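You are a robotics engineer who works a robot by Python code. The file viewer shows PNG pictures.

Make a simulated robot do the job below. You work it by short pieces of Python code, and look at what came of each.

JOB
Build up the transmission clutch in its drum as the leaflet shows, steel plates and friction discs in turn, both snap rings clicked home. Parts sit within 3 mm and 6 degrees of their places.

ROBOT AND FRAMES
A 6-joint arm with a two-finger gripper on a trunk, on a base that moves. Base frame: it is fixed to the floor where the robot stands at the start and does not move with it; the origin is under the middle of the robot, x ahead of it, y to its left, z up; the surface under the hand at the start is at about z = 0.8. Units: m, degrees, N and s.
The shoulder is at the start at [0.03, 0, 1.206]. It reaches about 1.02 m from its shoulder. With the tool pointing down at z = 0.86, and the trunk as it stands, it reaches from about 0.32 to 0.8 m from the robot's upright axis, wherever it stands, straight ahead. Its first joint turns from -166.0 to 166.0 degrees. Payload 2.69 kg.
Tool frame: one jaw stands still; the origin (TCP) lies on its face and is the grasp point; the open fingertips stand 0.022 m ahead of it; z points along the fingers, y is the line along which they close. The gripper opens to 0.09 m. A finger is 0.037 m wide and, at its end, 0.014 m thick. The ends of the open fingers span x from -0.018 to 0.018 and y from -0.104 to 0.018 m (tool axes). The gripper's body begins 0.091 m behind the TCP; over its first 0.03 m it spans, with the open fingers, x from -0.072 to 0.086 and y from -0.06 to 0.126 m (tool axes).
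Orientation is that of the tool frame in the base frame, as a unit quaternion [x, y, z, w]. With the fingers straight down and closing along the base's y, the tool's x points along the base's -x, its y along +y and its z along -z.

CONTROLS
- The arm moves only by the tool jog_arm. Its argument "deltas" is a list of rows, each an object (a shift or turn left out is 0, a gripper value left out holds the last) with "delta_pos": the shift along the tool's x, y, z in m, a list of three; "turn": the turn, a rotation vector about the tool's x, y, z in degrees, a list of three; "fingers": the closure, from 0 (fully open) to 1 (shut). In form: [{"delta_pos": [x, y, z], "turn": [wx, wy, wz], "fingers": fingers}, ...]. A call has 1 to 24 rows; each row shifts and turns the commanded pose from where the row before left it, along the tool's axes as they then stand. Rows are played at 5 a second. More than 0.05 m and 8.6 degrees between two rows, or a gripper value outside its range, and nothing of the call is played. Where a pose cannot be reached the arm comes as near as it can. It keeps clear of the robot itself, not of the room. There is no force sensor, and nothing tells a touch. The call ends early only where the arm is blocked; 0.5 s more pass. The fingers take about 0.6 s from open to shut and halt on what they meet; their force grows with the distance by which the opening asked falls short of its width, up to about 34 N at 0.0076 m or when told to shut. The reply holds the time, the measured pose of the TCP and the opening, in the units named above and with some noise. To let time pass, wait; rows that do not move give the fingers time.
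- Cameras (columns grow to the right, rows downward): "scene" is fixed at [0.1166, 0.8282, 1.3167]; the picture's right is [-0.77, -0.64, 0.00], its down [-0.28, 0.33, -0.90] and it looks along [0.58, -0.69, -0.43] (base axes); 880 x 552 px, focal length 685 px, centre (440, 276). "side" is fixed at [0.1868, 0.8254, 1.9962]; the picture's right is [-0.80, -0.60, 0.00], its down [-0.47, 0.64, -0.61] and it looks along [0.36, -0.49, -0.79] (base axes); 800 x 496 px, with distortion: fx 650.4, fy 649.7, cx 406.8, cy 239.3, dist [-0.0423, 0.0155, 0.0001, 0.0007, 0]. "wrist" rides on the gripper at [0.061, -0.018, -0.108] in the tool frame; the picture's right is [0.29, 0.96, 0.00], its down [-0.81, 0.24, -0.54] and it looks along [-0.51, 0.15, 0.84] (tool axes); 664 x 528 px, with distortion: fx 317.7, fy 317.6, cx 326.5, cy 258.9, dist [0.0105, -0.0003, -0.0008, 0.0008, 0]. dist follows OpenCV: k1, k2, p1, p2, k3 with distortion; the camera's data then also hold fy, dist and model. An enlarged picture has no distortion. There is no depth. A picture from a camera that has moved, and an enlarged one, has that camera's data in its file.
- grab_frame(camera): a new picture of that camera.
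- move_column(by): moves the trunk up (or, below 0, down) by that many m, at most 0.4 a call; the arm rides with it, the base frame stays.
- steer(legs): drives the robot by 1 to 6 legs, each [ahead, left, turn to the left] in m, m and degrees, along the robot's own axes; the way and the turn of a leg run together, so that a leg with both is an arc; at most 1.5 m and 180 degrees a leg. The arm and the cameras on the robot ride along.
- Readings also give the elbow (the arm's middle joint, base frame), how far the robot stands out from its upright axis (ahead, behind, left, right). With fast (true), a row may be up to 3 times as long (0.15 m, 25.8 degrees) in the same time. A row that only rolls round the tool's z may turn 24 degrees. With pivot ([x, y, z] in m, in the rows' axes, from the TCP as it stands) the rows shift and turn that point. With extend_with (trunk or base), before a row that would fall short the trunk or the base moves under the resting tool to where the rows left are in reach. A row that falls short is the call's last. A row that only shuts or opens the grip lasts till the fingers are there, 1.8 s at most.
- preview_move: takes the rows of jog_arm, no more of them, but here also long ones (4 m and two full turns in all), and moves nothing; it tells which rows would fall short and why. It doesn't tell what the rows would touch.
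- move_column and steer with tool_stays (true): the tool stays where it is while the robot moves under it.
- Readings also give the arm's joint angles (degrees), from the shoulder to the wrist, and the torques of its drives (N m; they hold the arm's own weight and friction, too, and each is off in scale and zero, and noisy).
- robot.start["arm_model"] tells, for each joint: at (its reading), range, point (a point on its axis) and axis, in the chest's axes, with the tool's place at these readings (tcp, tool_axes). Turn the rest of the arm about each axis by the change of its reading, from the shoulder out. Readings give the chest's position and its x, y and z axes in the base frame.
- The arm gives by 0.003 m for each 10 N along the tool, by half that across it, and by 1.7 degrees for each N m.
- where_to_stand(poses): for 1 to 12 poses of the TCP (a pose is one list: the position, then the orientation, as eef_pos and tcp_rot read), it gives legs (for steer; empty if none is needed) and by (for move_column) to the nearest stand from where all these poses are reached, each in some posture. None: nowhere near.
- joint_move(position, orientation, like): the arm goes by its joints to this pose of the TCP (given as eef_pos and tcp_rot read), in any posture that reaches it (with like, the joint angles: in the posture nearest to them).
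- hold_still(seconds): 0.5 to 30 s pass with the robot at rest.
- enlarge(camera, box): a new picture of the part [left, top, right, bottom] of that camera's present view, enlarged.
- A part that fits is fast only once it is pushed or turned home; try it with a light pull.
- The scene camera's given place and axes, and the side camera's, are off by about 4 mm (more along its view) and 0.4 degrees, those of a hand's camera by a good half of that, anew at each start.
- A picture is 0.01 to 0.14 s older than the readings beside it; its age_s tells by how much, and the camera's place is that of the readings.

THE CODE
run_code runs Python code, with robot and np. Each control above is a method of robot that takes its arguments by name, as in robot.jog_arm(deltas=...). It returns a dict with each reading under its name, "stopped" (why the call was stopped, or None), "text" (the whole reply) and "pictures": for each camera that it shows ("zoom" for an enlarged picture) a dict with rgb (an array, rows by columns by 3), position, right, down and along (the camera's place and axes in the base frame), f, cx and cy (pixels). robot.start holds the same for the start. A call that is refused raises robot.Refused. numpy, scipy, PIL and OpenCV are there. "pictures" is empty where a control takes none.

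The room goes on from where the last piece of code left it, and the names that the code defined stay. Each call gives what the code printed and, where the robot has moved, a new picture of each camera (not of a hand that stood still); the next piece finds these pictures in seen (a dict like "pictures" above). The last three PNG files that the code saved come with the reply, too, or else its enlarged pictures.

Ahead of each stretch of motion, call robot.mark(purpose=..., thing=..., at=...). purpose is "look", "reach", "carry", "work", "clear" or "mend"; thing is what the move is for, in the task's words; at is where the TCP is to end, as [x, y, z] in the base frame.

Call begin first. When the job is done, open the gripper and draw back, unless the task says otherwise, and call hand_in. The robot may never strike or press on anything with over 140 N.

Request:
begin()

```text
The code runs in /workdir/runs/start0.
clock: 0.0
eef_pos: [0.4305, 0.0586, 1.1142]
tcp_rot: [0.0, 1.0, 0.0, -0.001]
opening: 0.0903
joint angles: [-8.4, 10.7, 0.0, 125.6, 0.0, 43.7, 8.4]
joint torques: [1.76, -16.26, 0.0, -7.24, -0.06, -0.05, -0.08]
elbow: [0.1447, 0.018, 1.5959]
trunk travel left (down, up): [-0.275, 0.265]
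robot x, y, heading: [-0.0007, -0.0006, 0.0]
stands out: [0.513, 0.27, 0.27, 0.27]
chest position: [0.0036, 0.0002, 1.2059]
chest axes: [[1.0, 0.0, -0.0022], [0.0, 1.0, -0.0002], [0.0022, 0.0002, 1.0]]
at 0 s; pictures: scene, wrist, side
```

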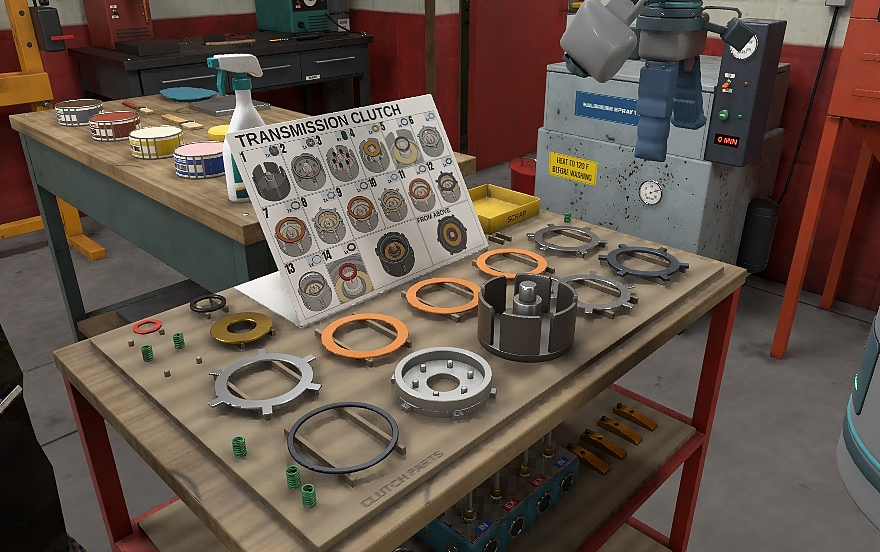

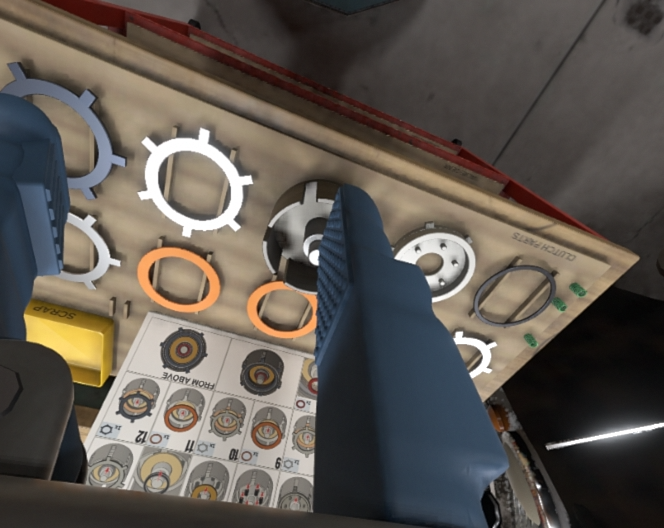

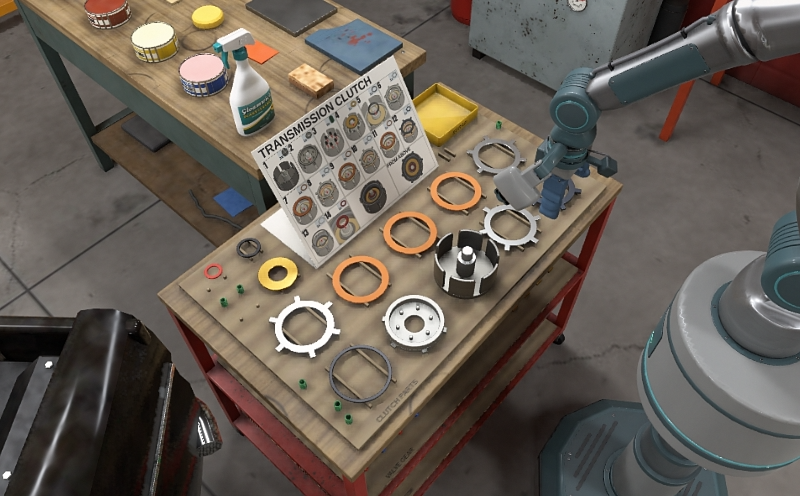

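```python
from PIL import Image
import cv2, json
def save(p,name,scale=1):
    im=Image.fromarray(p['rgb'] if isinstance(p,dict) else p)
    if scale!=1: im=im.resize((int(im.width*scale),int(im.height*scale)),Image.LANCZOS)
    im.save(name)
print({k:(v if k not in('pictures',) else None) for k,v in robot.start.items()})
r=robot.enlarge(camera='scene',box=[220,90,500,330]); save(r['pictures']['zoom'],'z1.png')
print(r['text'], {k:(v if k!='rgb' else v.shape) for k,v in r['pictures']['zoom'].items()})
r=robot.enlarge(camera='scene',box=[230,120,360,220]); save(r['pictures']['zoom'],'z2.png')
r=robot.enlarge(camera='scene',box=[340,105,470,205]); save(r['pictures']['zoom'],'z3.png')
```

```text
{'stopped': None, 'text': 'clock: 0.0\neef_pos: [0.4305, 0.0586, 1.1142]\ntcp_rot: [0.0, 1.0, 0.0, -0.001]\nopening: 0.0903\njoint angles: [-8.4, 10.7, 0.0, 125.6, 0.0, 43.7, 8.4]\njoint torques: [1.76, -16.26, 0.0, -7.24, -0.06, -0.05, -0.08]\nelbow: [0.1447, 0.018, 1.5959]\ntrunk travel left (down, up): [-0.275, 0.265]\nrobot x, y, heading: [-0.0007, -0.0006, 0.0]\nstands out: [0.513, 0.27, 0.27, 0.27]\nchest position: [0.0036, 0.0002, 1.2059]\nchest axes: [[1.0, 0.0, -0.0022], [0.0, 1.0, -0.0002], [0.0022, 0.0002, 1.0]]', 'clock': 0.0, 'eef_pos': [0.4305, 0.0586, 1.1142], 'tcp_rot': [0.0, 1.0, 0.0, -0.001], 'opening': 0.0903, 'joint angles': [-8.4, 10.7, 0.0, 125.6, 0.0, 43.7, 8.4], 'joint torques': [1.76, -16.26, 0.0, -7.24, -0.06, -0.05, -0.08], 'elbow': [0.1447, 0.018, 1.5959], 'trunk travel left (down, up)': [-0.275, 0.265], 'robot x, y, heading': [-0.0007, -0.0006, 0.0], 'stands out': [0.513, 0.27, 0.27, 0.27], 'chest position': [0.0036, 0.0002, 1.2059], 'chest axes': [[1.0, 0.0, -0.0022], [0.0, 1.0, -0.0002], [0.0022, 0.0002, 1.0]], 'pictures': None, 'arm_model': {'at': [-8.35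, 10.7, 0.0, 125.59, -0.02, 43.66, 8.36], 'range': [[-164.0, 164.0], [-84.0, 118.0], [0.0, 0.0], [2.0, 147.0], [-164.0, 164.0], [-115.0, 115.0], [-172.0, 172.0]], 'point': [[0.0278, -0.0003, -0.1724], [0.0274, -0.0003, 0.0007], [0.0495, 0.003, 0.1203], [0.1395, 0.0162, 0.3922], [0.2498, 0.0324, 0.3332], [0.4243, 0.058, 0.1495], [0.4245, 0.058, 0.0795]], 'axis': [[0.0022, 0.0002, -1.0], [-0.1452, 0.9894, -0.0001], [0.0, 0.0, 0.0], [-0.1452, 0.9894, -0.0001], [0.6853, 0.1005, -0.7213], [-0.1455, 0.9894, -0.0004], [0.0032, 0.0001, -1.0]], 'slides': [False, False, False, False, False, False, False], 'tcp': [0.425, 0.058, -0.0885], 'tool_axes': [[-1.0, -0.0001, -0.0032], [-0.0001, 1.0, 0.0001], [0.0032, 0.0001, -1.0]]}}
2.30 times; it has an f, cx and cy of its own {'position': array([0.1166, 0.8282, 1.3167]), 'right': array([-0.768 , -0.6404,  0.    ]), 'down': array([-0.2784,  0.3339, -0.9006]), 'along': array([ 0.5768, -0.6916, -0.4347]), 'f': 1576.5, 'cx': 624.0, 'cy': 427.8, 'age_s': 0.094, 'rgb': (552, 880, 3)}
at 0 s; pictures: z1.png, z2.png, z3.png
```

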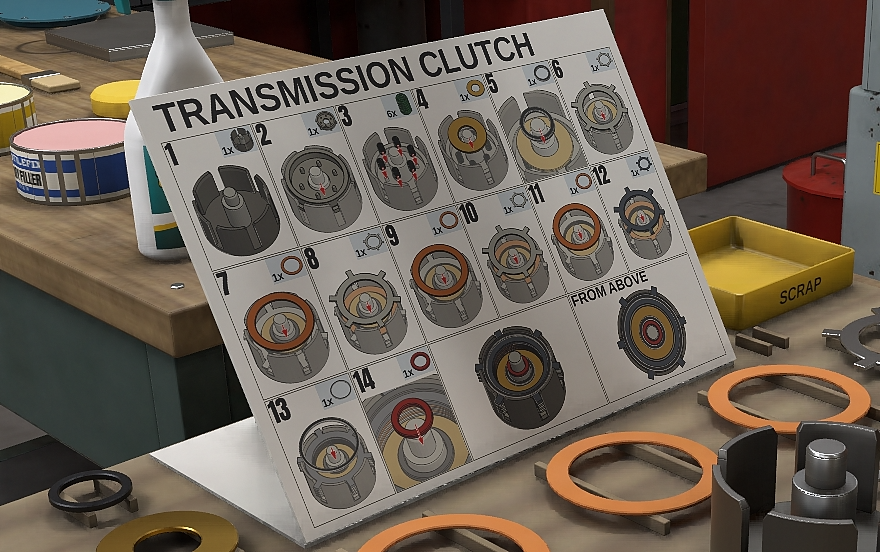

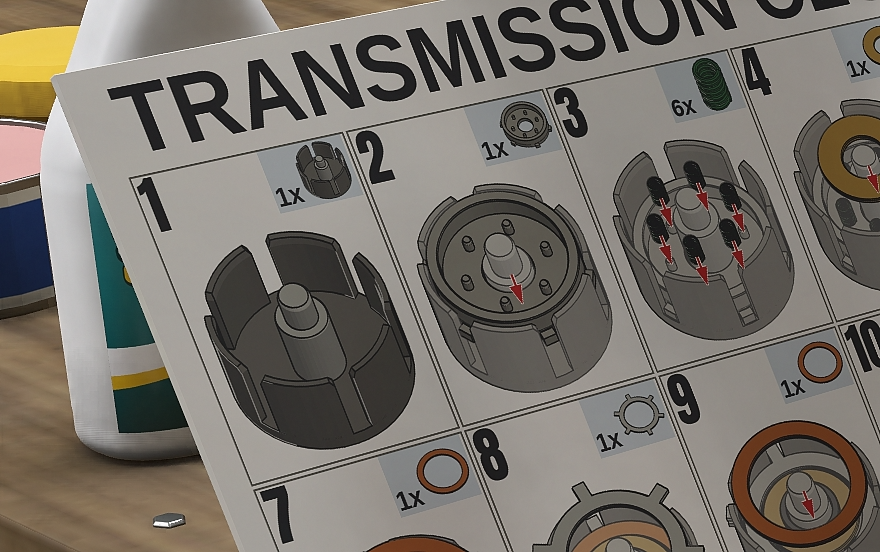

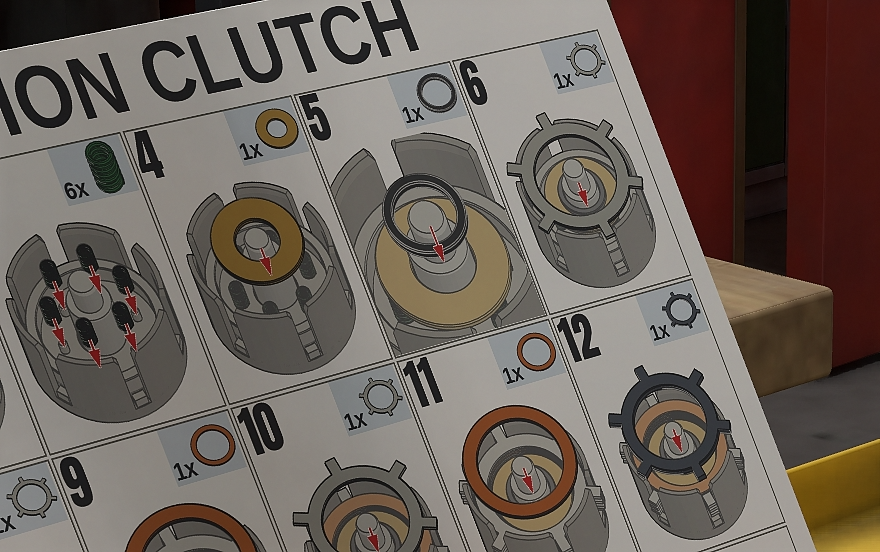

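```python
def zoom(cam,box,name):
    r=robot.enlarge(camera=cam,box=box); p=r['pictures']['zoom']; save(p,name); return p
Z={}
Z['l1']=zoom('scene',[270,230,400,325],'z1.png')
Z['l2']=zoom('scene',[365,205,495,290],'z2.png')
Z['l3']=zoom('scene',[260,180,400,265],'z3.png')
```

```text
at 0 s; pictures: z1.png, z2.png, z3.png
```

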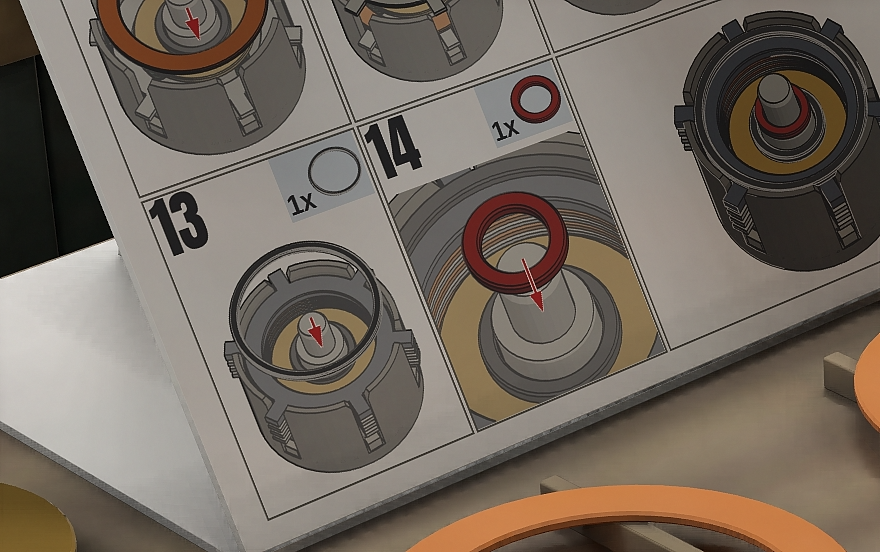

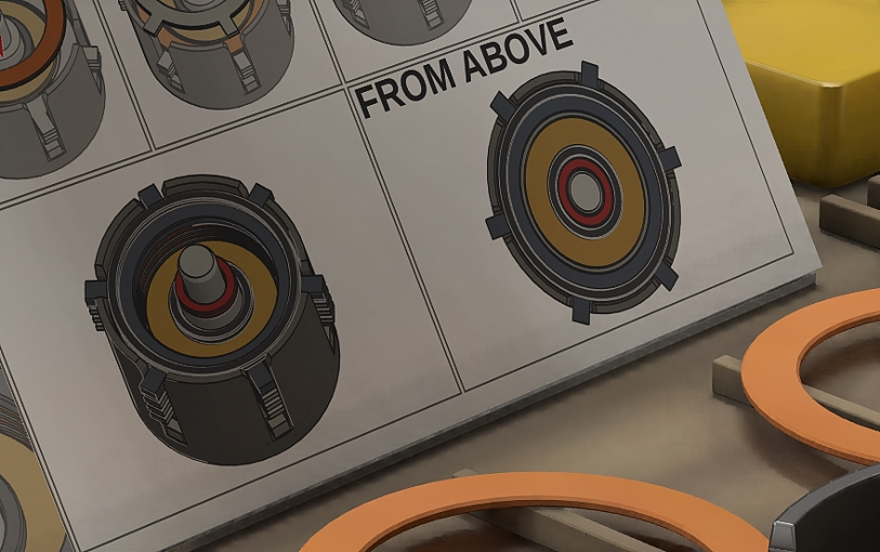

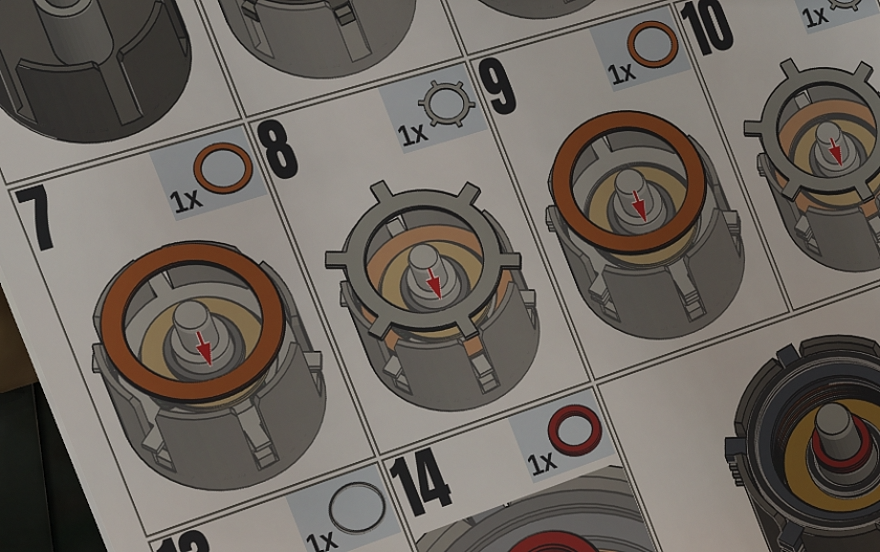

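```python
Z['drum']=zoom('scene',[455,262,600,372],'z1.png')
Z['piston']=zoom('scene',[372,335,518,427],'z2.png')
Z['left']=zoom('scene',[110,280,290,390],'z3.png')
```

```text
at 0 s; pictures: z1.png, z2.png, z3.png
```

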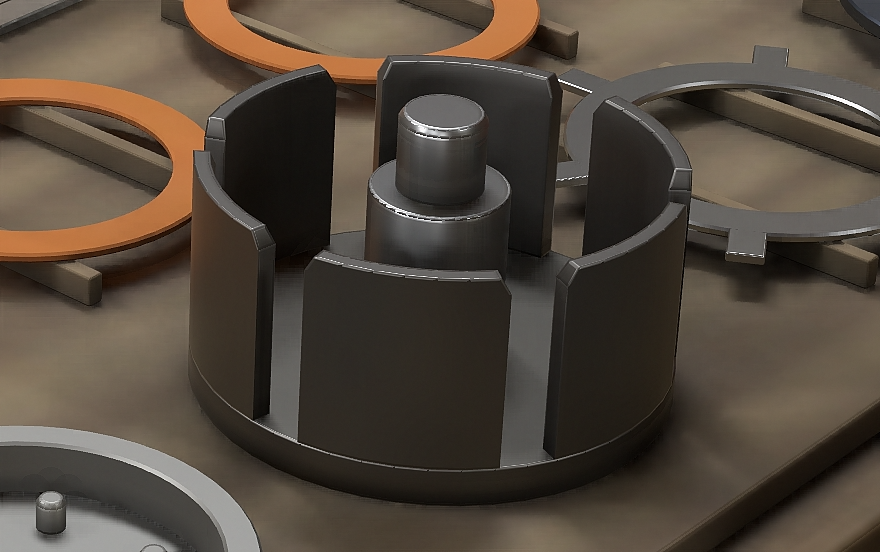

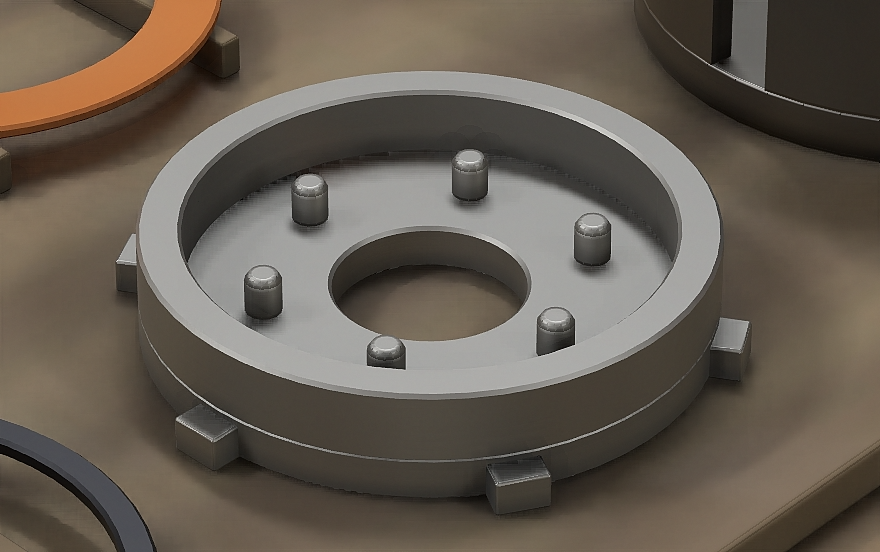

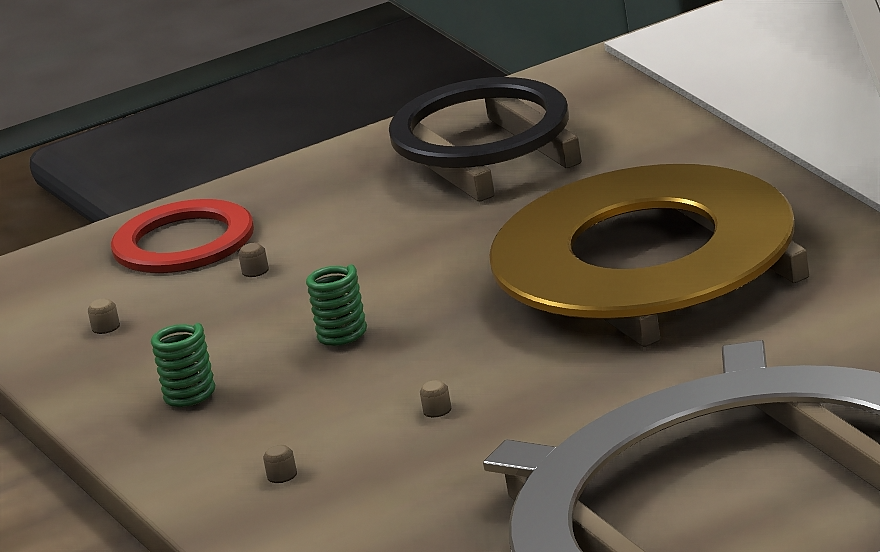

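```python
Z['right']=zoom('scene',[510,190,700,320],'z1.png')
Z['front']=zoom('scene',[200,385,420,523],'z2.png')
Z['mid']=zoom('scene',[200,290,420,428],'z3.png')
```

```text
at 0 s; pictures: z1.png, z2.png, z3.png
```

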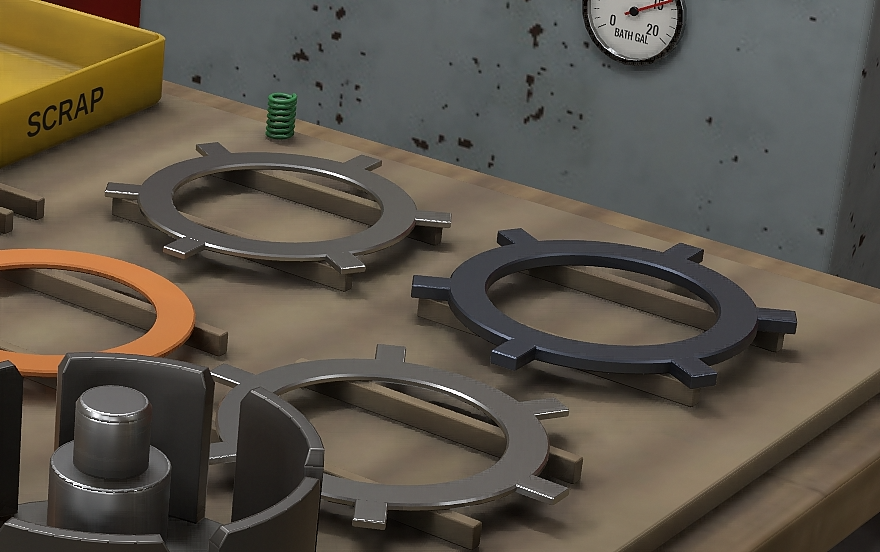

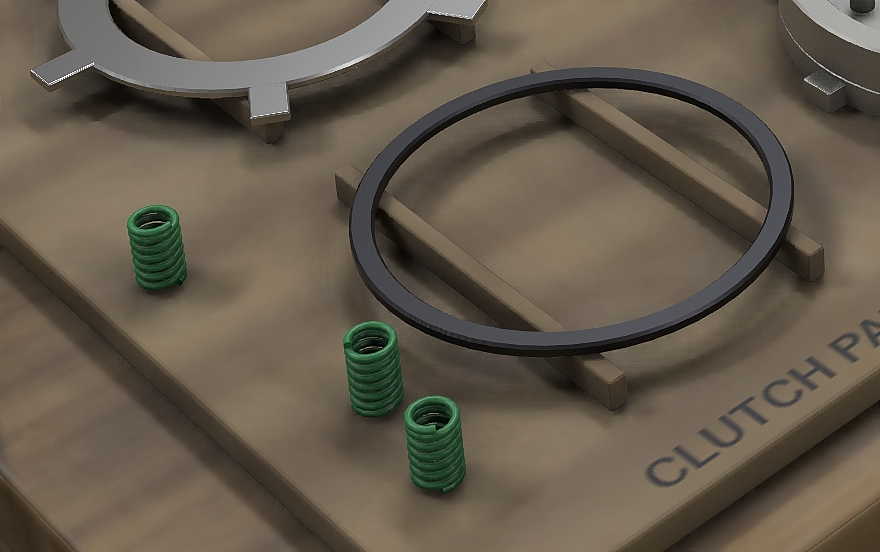

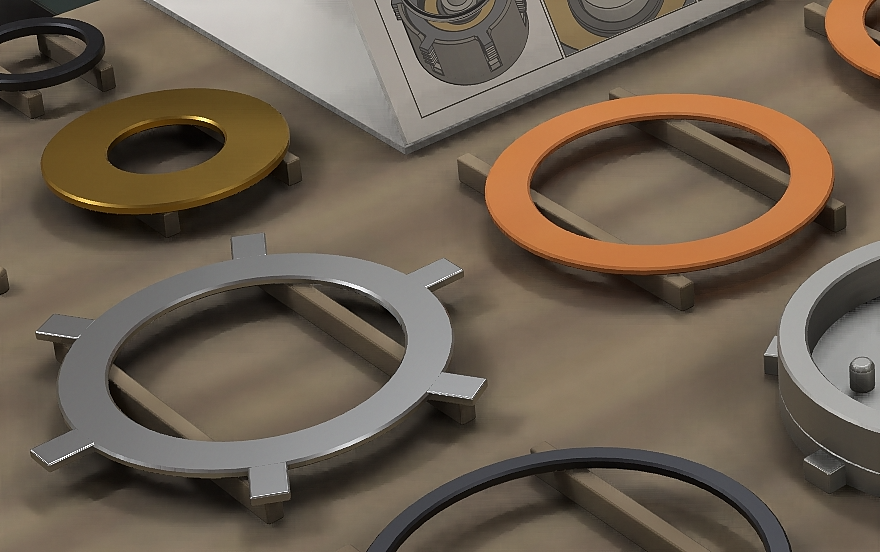

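```python
Z['sA']=zoom('side',[180,225,440,440],'z1.png')
Z['sB']=zoom('side',[370,100,630,310],'z2.png')
Z['sD']=zoom('side',[405,215,530,305],'z3.png')
```

```text
at 0 s; pictures: z1.png, z2.png, z3.png
```

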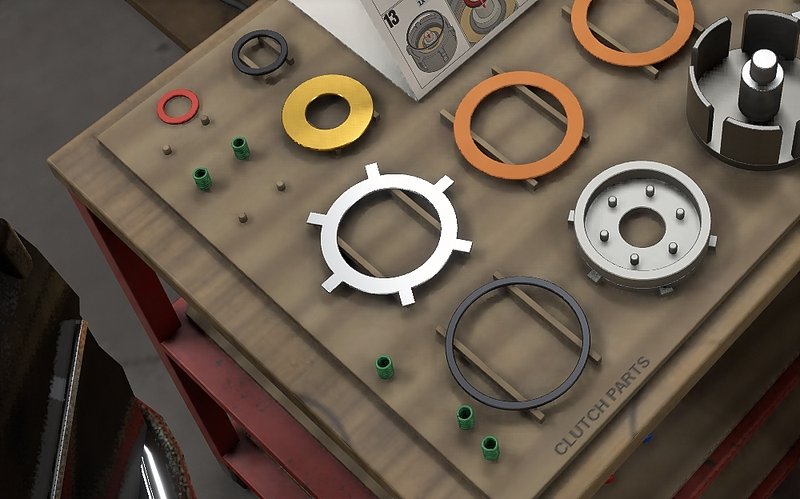

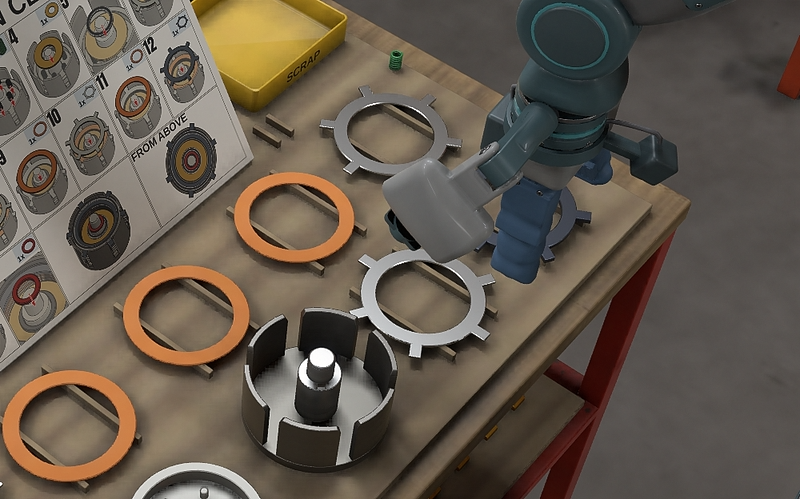

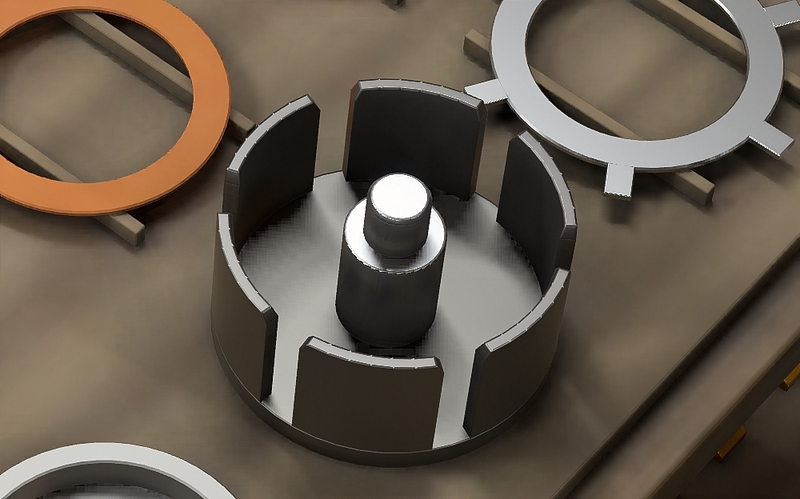

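```python
from scipy.spatial.transform import Rotation as Rot
from scipy.optimize import least_squares
def camR(p): return np.array([p['right'],p['down'],p['along']],float)
def ray(p,u,v):
    fy=p.get('fy',p['f'])
    if p.get('dist') is not None:
        K=np.array([[p['f'],0,p['cx']],[0,fy,p['cy']],[0,0,1]])
        x,y=cv2.undistortPoints(np.array([[[u,v]]],float),K,np.array(p['dist'],float))[0,0]
    else: x,y=(u-p['cx'])/p['f'],(v-p['cy'])/fy
    d=camR(p).T@np.array([x,y,1.]); return np.array(p['position'],float),d/np.linalg.norm(d)
def proj(p,P):
    P=np.atleast_2d(P); c=(P-np.array(p['position']))@camR(p).T
    x=c[:,0]/c[:,2]; y=c[:,1]/c[:,2]
    if p.get('dist') is not None:
        k1,k2,p1,p2,k3=p['dist']; r2=x*x+y*y; s=1+k1*r2+k2*r2**2+k3*r2**3
        x,y=x*s+2*p1*x*y+p2*(r2+2*x*x), y*s+p1*(r2+2*y*y)+2*p2*x*y
    return np.c_[p['f']*x+p['cx'],p.get('fy',p['f'])*y+p['cy']]
def onz(p,u,v,z):
    o,d=ray(p,u,v); return o+d*(z-o[2])/d[2]
def tri(obs):
    A=np.zeros((3,3));b=np.zeros(3);rs=[]
    for p,u,v in obs:
        o,d=ray(p,u,v);M=np.eye(3)-np.outer(d,d);A+=M;b+=M@o;rs.append((M,o))
    X=np.linalg.solve(A,b); return X,[round(float(np.linalg.norm(M@(X-o))*1000),2) for M,o in rs]
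np.set_printoptions(precision=4,suppress=True,linewidth=160)
print('hub top',tri([(Z['drum'],443,111),(Z['sD'],399,196)]))
print('red',tri([(Z['left'],183,231),(Z['sA'],178,105)]))
print('black',tri([(Z['left'],479,115),(Z['sA'],260,51)]))
print('gold',tri([(Z['left'],643,234),(Z['sA'],328,111)]))
print('piston',tri([(Z['piston'],430,228),(Z['sA'],641,215)]))
print('spr',tri([(Z['front'],153,216),(Z['sA'],384,362)]))
for k,v in robot.start['pictures'].items(): print(k,{a:b for a,b in v.items() if a!='rgb'})
Z['g1']=zoom('scene',[560,0,800,170],'z1.png')
Z['g2']=zoom('side',[480,110,640,230],'z2.png')
Z['w0']=zoom('wrist',[130,100,470,370],'z3.png')
```

```text
hub top (array([0.5715, 0.0912, 0.8903]), [0.3, 0.3])
red (array([1.031 , 0.4193, 0.7994]), [1.39, 1.39])
black (array([1.0049, 0.33  , 0.8122]), [1.13, 1.13])
gold (array([0.9013, 0.342 , 0.8117]), [0.78, 0.78])
piston (array([0.5873, 0.259 , 0.8217]), [1.26, 1.26])
spr (array([0.678 , 0.5055, 0.8223]), [0.15, 0.15])
scene {'position': array([0.1166, 0.8282, 1.3167]), 'right': array([-0.768 , -0.6404,  0.    ]), 'down': array([-0.2784,  0.3339, -0.9006]), 'along': array([ 0.5768, -0.6916, -0.4347]), 'f': 685.4, 'cx': 440.0, 'cy': 276.0, 'age_s': 0.094}
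wrist {'position': array([0.3716, 0.0408, 1.2227]), 'right': array([-0.2882,  0.9576,  0.0002]), 'down': array([0.8091, 0.2434, 0.535 ]), 'along': array([ 0.5123,  0.1543, -0.8448]), 'f': 317.7, 'cx': 326.5, 'cy': 258.9, 'fy': 317.6, 'dist': array([ 0.0105, -0.0003, -0.0008,  0.0008,  0.    ]), 'model': 'radial', 'age_s': 0.03}
side {'position': array([0.1868, 0.8254, 1.9962]), 'right': array([-0.8031, -0.5959,  0.    ]), 'down': array([-0.4728,  0.6372, -0.6087]), 'along': array([ 0.3627, -0.4888, -0.7934]), 'f': 650.4, 'cx': 406.8, 'cy': 239.3, 'fy': 649.7, 'dist': array([-0.0423,  0.0155,  0.0001,  0.0007,  0.    ]), 'model': 'radial', 'age_s': 0.08}
at 0 s; pictures: z1.png, z2.png, z3.png
```

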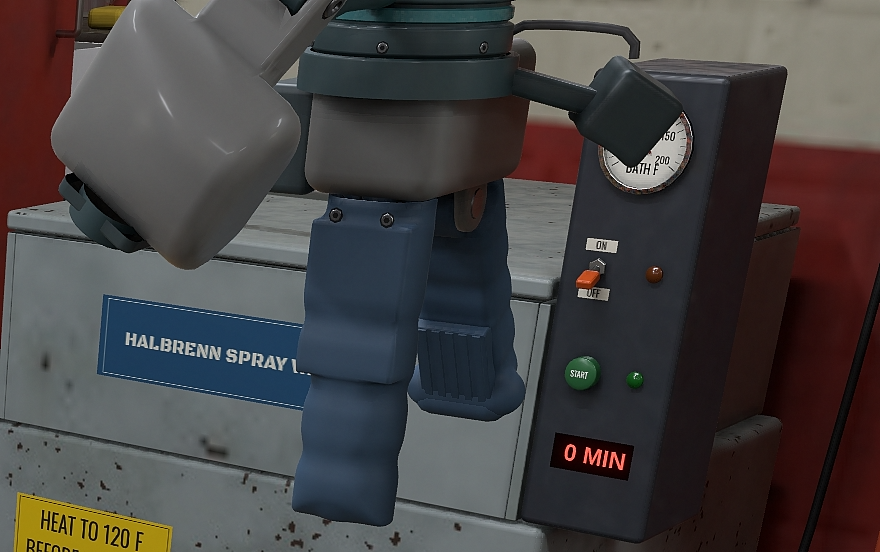

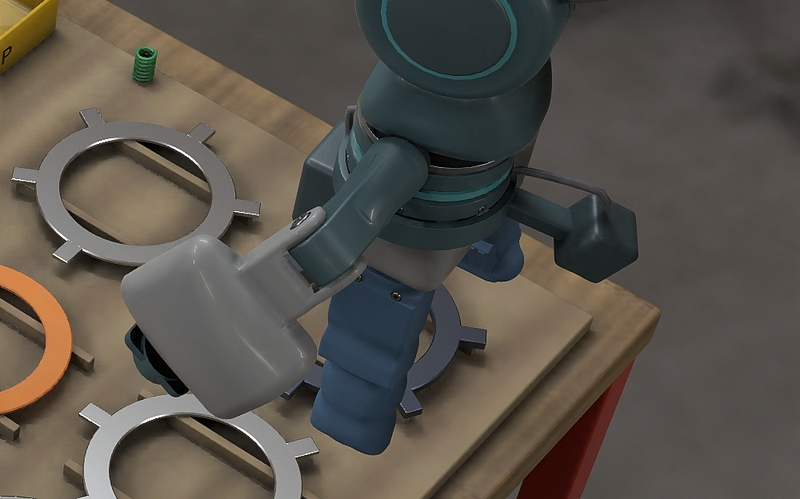

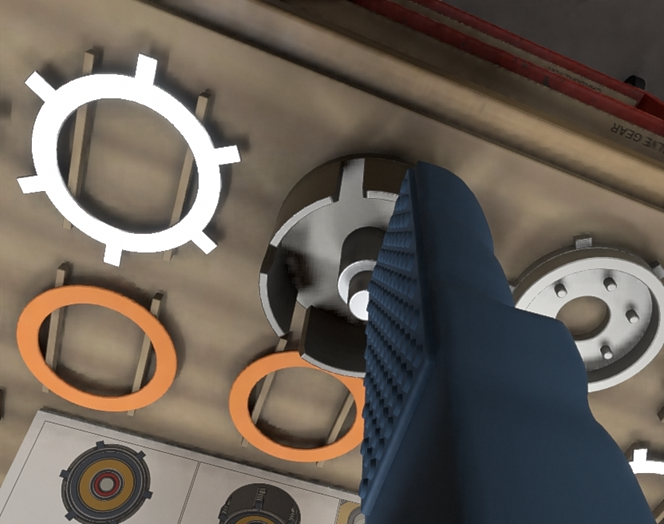

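```python
import pickle
S0=robot.start['pictures']
def zoom_at(cam,P,half,base=None,name=None):
    p=base if base is not None else S0[cam]
    uv=proj(p,P)[0]; dist=(np.array(P)-p['position'])@p['along']
    H,W=p['rgb'].shape[:2]
    hw=max(half*p['f']/dist,W/12); hh=hw*H/W
    box=[uv[0]-hw,uv[1]-hh,uv[0]+hw,uv[1]+hh]
    dx=max(0,-box[0])-max(0,box[2]-W); dy=max(0,-box[1])-max(0,box[3]-H)
    box=[int(round(box[0]+dx)),int(round(box[1]+dy)),int(round(box[2]+dx)),int(round(box[3]+dy))]
    q=robot.enlarge(camera=cam,box=box)['pictures']['zoom']
    if name: save(q,name)
    return q
sc=S0['scene']; sd=S0['side']
rough={'drum':np.array([0.5715,0.0912,0.85]),'piston':np.array([0.5873,0.259,0.82]),'gold':np.array([0.9013,0.342,0.812]),'snapS':np.array([1.005,0.33,0.812]),'red':np.array([1.031,0.419,0.80])}
for n,(u,v) in {'st1':(264,381),'fr1':(365,335),'fr2':(443,295),'fr3':(511,263),'st2':(593,293),'st3':(567,238),'press':(643,262),'snapB':(343,437)}.items():
    rough[n]=onz(sc,u,v,0.814)
for n,(u,v) in {'sp1':(308,495),'sp2':(293,477),'sp3':(239,447),'sp4':(148,353),'sp5':(179,341),'sp6':(567,217)}.items():
    rough[n]=onz(sc,u,v,0.812)
for k,v in rough.items(): print(k,v)
PZ={}
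for n,P in rough.items():
    for cam in('scene','side'):
        PZ[n,cam]=zoom_at(cam,P,0.11 if n[:2]!='sp' else 0.03)
for n in ('drum','piston','st2','fr2','fr3','snapB','press','st3','sp1','sp3','st1'):
    PZ[n,'wrist']=zoom_at('wrist',rough[n],0.1)
save(PZ['piston','side'],'z1.png');save(PZ['fr1','scene'],'z2.png');save(PZ['snapB','wrist'],'z3.png')
```

```text
drum [0.5715 0.0912 0.85  ]
piston [0.5873 0.259  0.82  ]
gold [0.9013 0.342  0.812 ]
snapS [1.005 0.33  0.812]
red [1.031 0.419 0.8  ]
st1 [0.7586 0.4104 0.814 ]
fr1 [0.7416 0.2464 0.814 ]
fr2 [0.7353 0.0789 0.814 ]
fr3 [ 0.7215 -0.0918  0.814 ]
st2 [ 0.5549 -0.0806  0.814 ]
st3 [ 0.7044 -0.2546  0.814 ]
press [ 0.5453 -0.2442  0.814 ]
snapB [0.599  0.4217 0.814 ]
sp1 [0.5607 0.5057 0.812 ]
sp2 [0.5932 0.4986 0.812 ]
sp3 [0.6773 0.5064 0.812 ]
sp4 [0.9385 0.4691 0.812 ]
sp5 [0.9345 0.4245 0.812 ]
sp6 [ 0.7644 -0.3573  0.812 ]
at 0 s; pictures: z1.png, z2.png, z3.png
```

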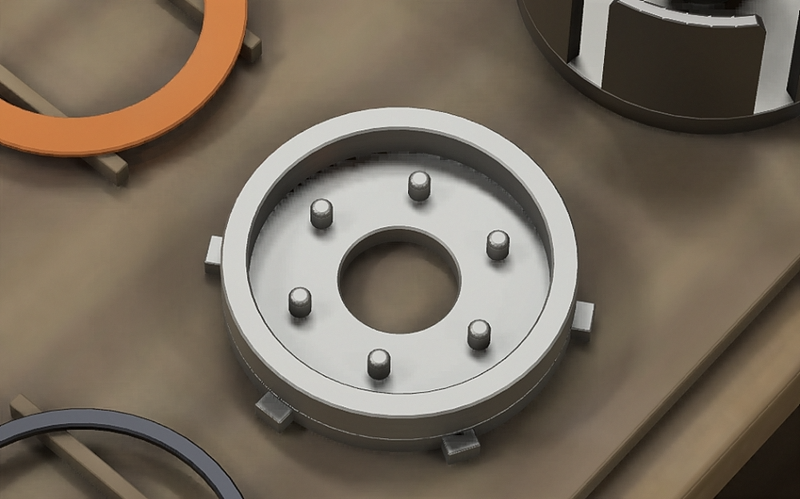

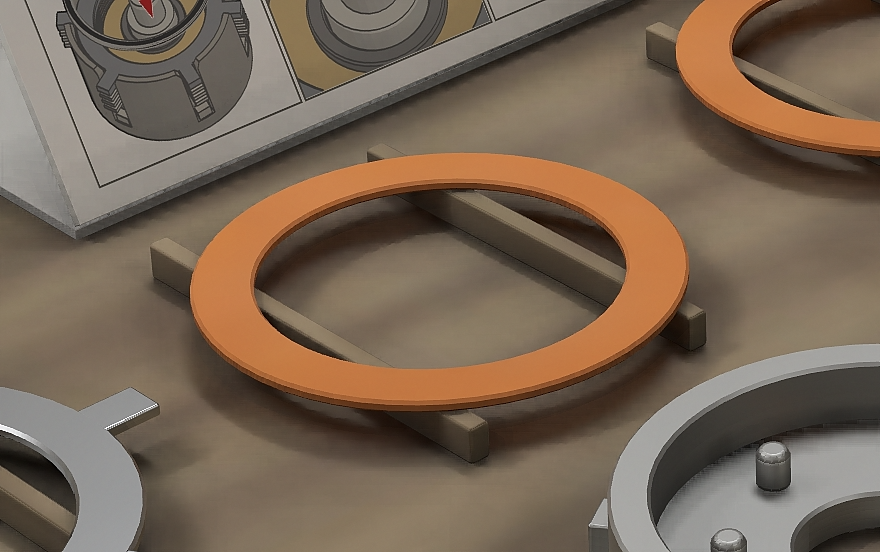

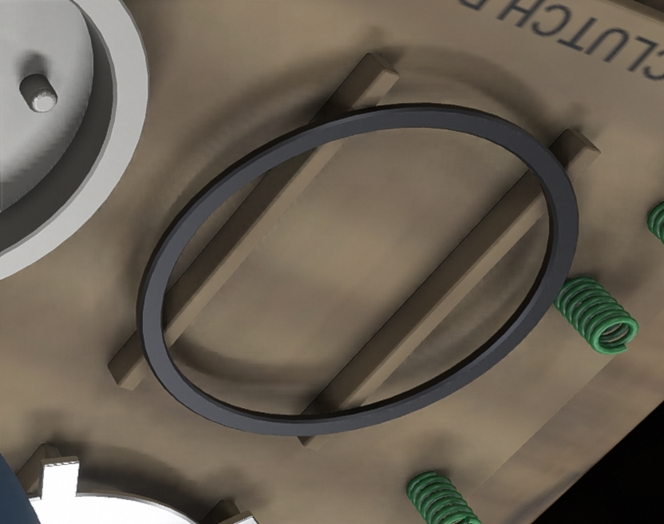

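```python
print('corner L',tri([(sc,54,352),(sd,159,295)]))
print('corner R',tri([(sc,746,270),(sd,622,184)]))
print('front',onz(sd,348,478,0.79))
print('board',onz(sd,182,296,0.8),onz(sd,352,452,0.8),onz(sd,610,186,0.8))
print('leaflet',tri([(sc,301,326),(sd,316,268)]),tri([(sc,489,246),(sd,438,167)]),tri([(sc,225,133),(sd,251,153)]),tri([(sc,431,94),(sd,393,55)]))
for i in range(3):
    r=robot.grab_frame(camera='wrist'); print(r.keys(), r['pictures']['wrist']['position'], r['text'])
down=[0,1,0,0]
for n,P in rough.items():
    r=robot.where_to_stand(poses=[list(P[:2])+[0.83]+down]); print(n,{k:v for k,v in r.items() if k not in('text','pictures')})
```

```text
corner L (array([1.0895, 0.5337, 0.7849]), [2.16, 2.16])
corner R (array([ 0.4082, -0.3801,  0.7906]), [0.29, 0.29])
front [0.4961 0.5896 0.79  ]
board [1.035  0.5066 0.8   ] [0.5182 0.5501 0.8   ] [ 0.4279 -0.3464  0.8   ]
leaflet (array([0.8471, 0.2769, 0.8034]), [0.16, 0.16]) (array([ 0.803 , -0.1376,  0.8089]), [0.43, 0.43]) (array([0.9922, 0.2666, 1.0698]), [1.17, 1.17]) (array([ 0.9586, -0.1581,  1.0673]), [1.81, 1.81])
dict_keys(['stopped', 'text', 'taken', 'pictures']) [0.3716 0.0408 1.2227] taken
dict_keys(['stopped', 'text', 'taken', 'pictures']) [0.3716 0.0408 1.2227] taken
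dict_keys(['stopped', 'text', 'taken', 'pictures']) [0.3716 0.0408 1.2227] taken
drum {'stopped': None, 'legs': [], 'by': 0.0}
piston {'stopped': None, 'legs': [], 'by': 0.0}
gold {'stopped': None, 'legs': [[0.15, 0.225, 0.0]], 'by': -0.1}
snapS {'stopped': None, 'legs': None, 'by': None}
red {'stopped': None, 'legs': None, 'by': None}
st1 {'stopped': None, 'legs': [[0.15, 0.225, 0.0]], 'by': 0.0}
fr1 {'stopped': None, 'legs': [[0.15, 0.0, 0.0]], 'by': 0.0}
fr2 {'stopped': None, 'legs': [[0.15, 0.0, 0.0]], 'by': 0.0}
fr3 {'stopped': None, 'legs': [[0.075, 0.0, 0.0]], 'by': -0.1}
st2 {'stopped': None, 'legs': [], 'by': 0.0}
st3 {'stopped': None, 'legs': [[0.15, 0.0, 0.0]], 'by': 0.0}
press {'stopped': None, 'legs': [], 'by': 0.0}
snapB {'stopped': None, 'legs': [[0.075, 0.075, 0.0]], 'by': 0.0}
sp1 {'stopped': None, 'legs': [[0.075, 0.075, 0.0]], 'by': -0.1}
sp2 {'stopped': None, 'legs': [[0.075, 0.15, 0.0]], 'by': 0.0}
sp3 {'stopped': None, 'legs': [[0.15, 0.15, 0.0]], 'by': 0.0}
sp4 {'stopped': None, 'legs': [[0.375, 0.9, 0.0]], 'by': -0.1}
sp5 {'stopped': None, 'legs': None, 'by': None}
sp6 {'stopped': None, 'legs': [[0.15, -0.525, 0.0]], 'by': 0.0}
at 0 s; pictures: scene, wrist, side
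```

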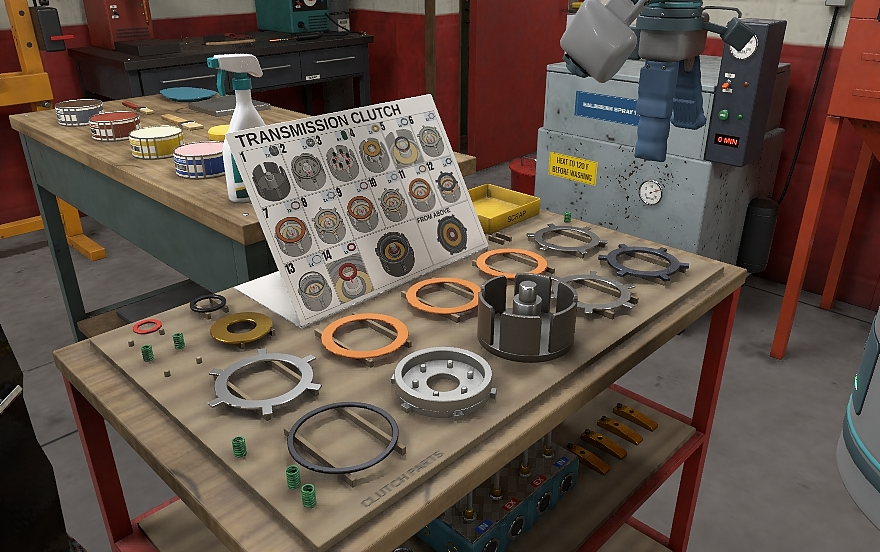

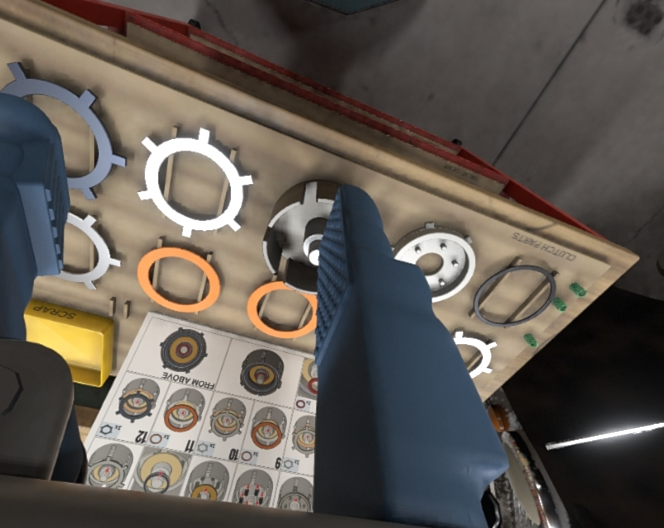

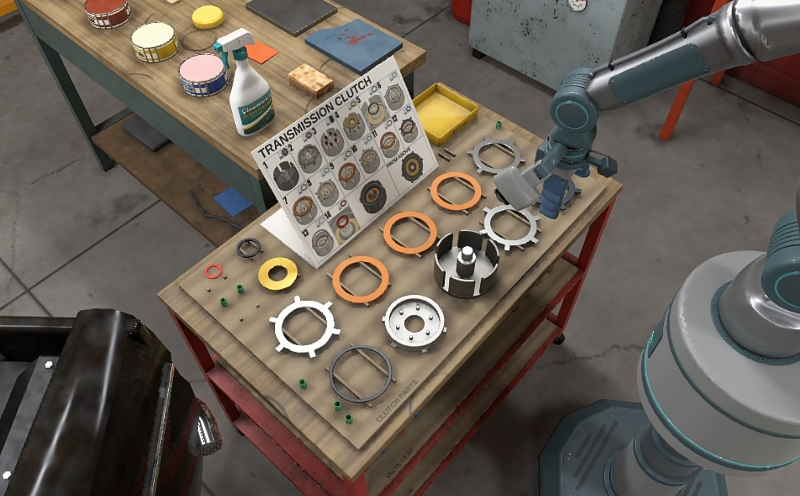

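```python
from PIL import ImageDraw
cur=dict(robot.start)
def T_of(r): return np.array(r['eef_pos'],float),Rot.from_quat(r['tcp_rot'])
def draw(p,polys,name=None,scale=1,dots=None):
    im=Image.fromarray(p['rgb'])
    if scale!=1: im=im.resize((int(im.width*scale),int(im.height*scale)),Image.LANCZOS)
    d=ImageDraw.Draw(im)
    for P,c in polys:
        uv=(proj(p,P))*scale; d.line([tuple(x) for x in uv],fill=c,width=1)
    for uv,c in (dots or []):
        for u,v in np.atleast_2d(uv)*scale: d.ellipse([u-1,v-1,u+1,v+1],fill=c)
    if name: im.save(name)
    return im
def boxlines(x0,x1,y0,y1,z0,z1):
    return np.array([[x0,y0,z1],[x1,y0,z1],[x1,y1,z1],[x0,y1,z1],[x0,y0,z1],[x0,y0,z0],[x1,y0,z0],[x1,y0,z1],[x1,y0,z0],[x1,y1,z0],[x1,y1,z1],[x1,y1,z0],[x0,y1,z0],[x0,y1,z1],[x0,y1,z0],[x0,y0,z0]])
t,R=T_of(cur)
fx=t+R.apply(boxlines(-.0185,.0185,0,.014,-.02,.022)); mv=t+R.apply(boxlines(-.0185,.0185,-.104,-.09,-.02,.022))
a=zoom('scene',[600,55,750,165],'z1.png'); b=zoom('side',[500,145,633,228],'z2.png')
G0=(a,b)
draw(a,[(fx,'red'),(mv,'yellow')],'z1.png');draw(b,[(fx,'red'),(mv,'yellow')],'z2.png');draw(S0['wrist'],[(fx,'red'),(mv,'yellow')],'z3.png',scale=1.5)
```

```text
at 0 s; pictures: z1.png, z2.png, z3.png
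```

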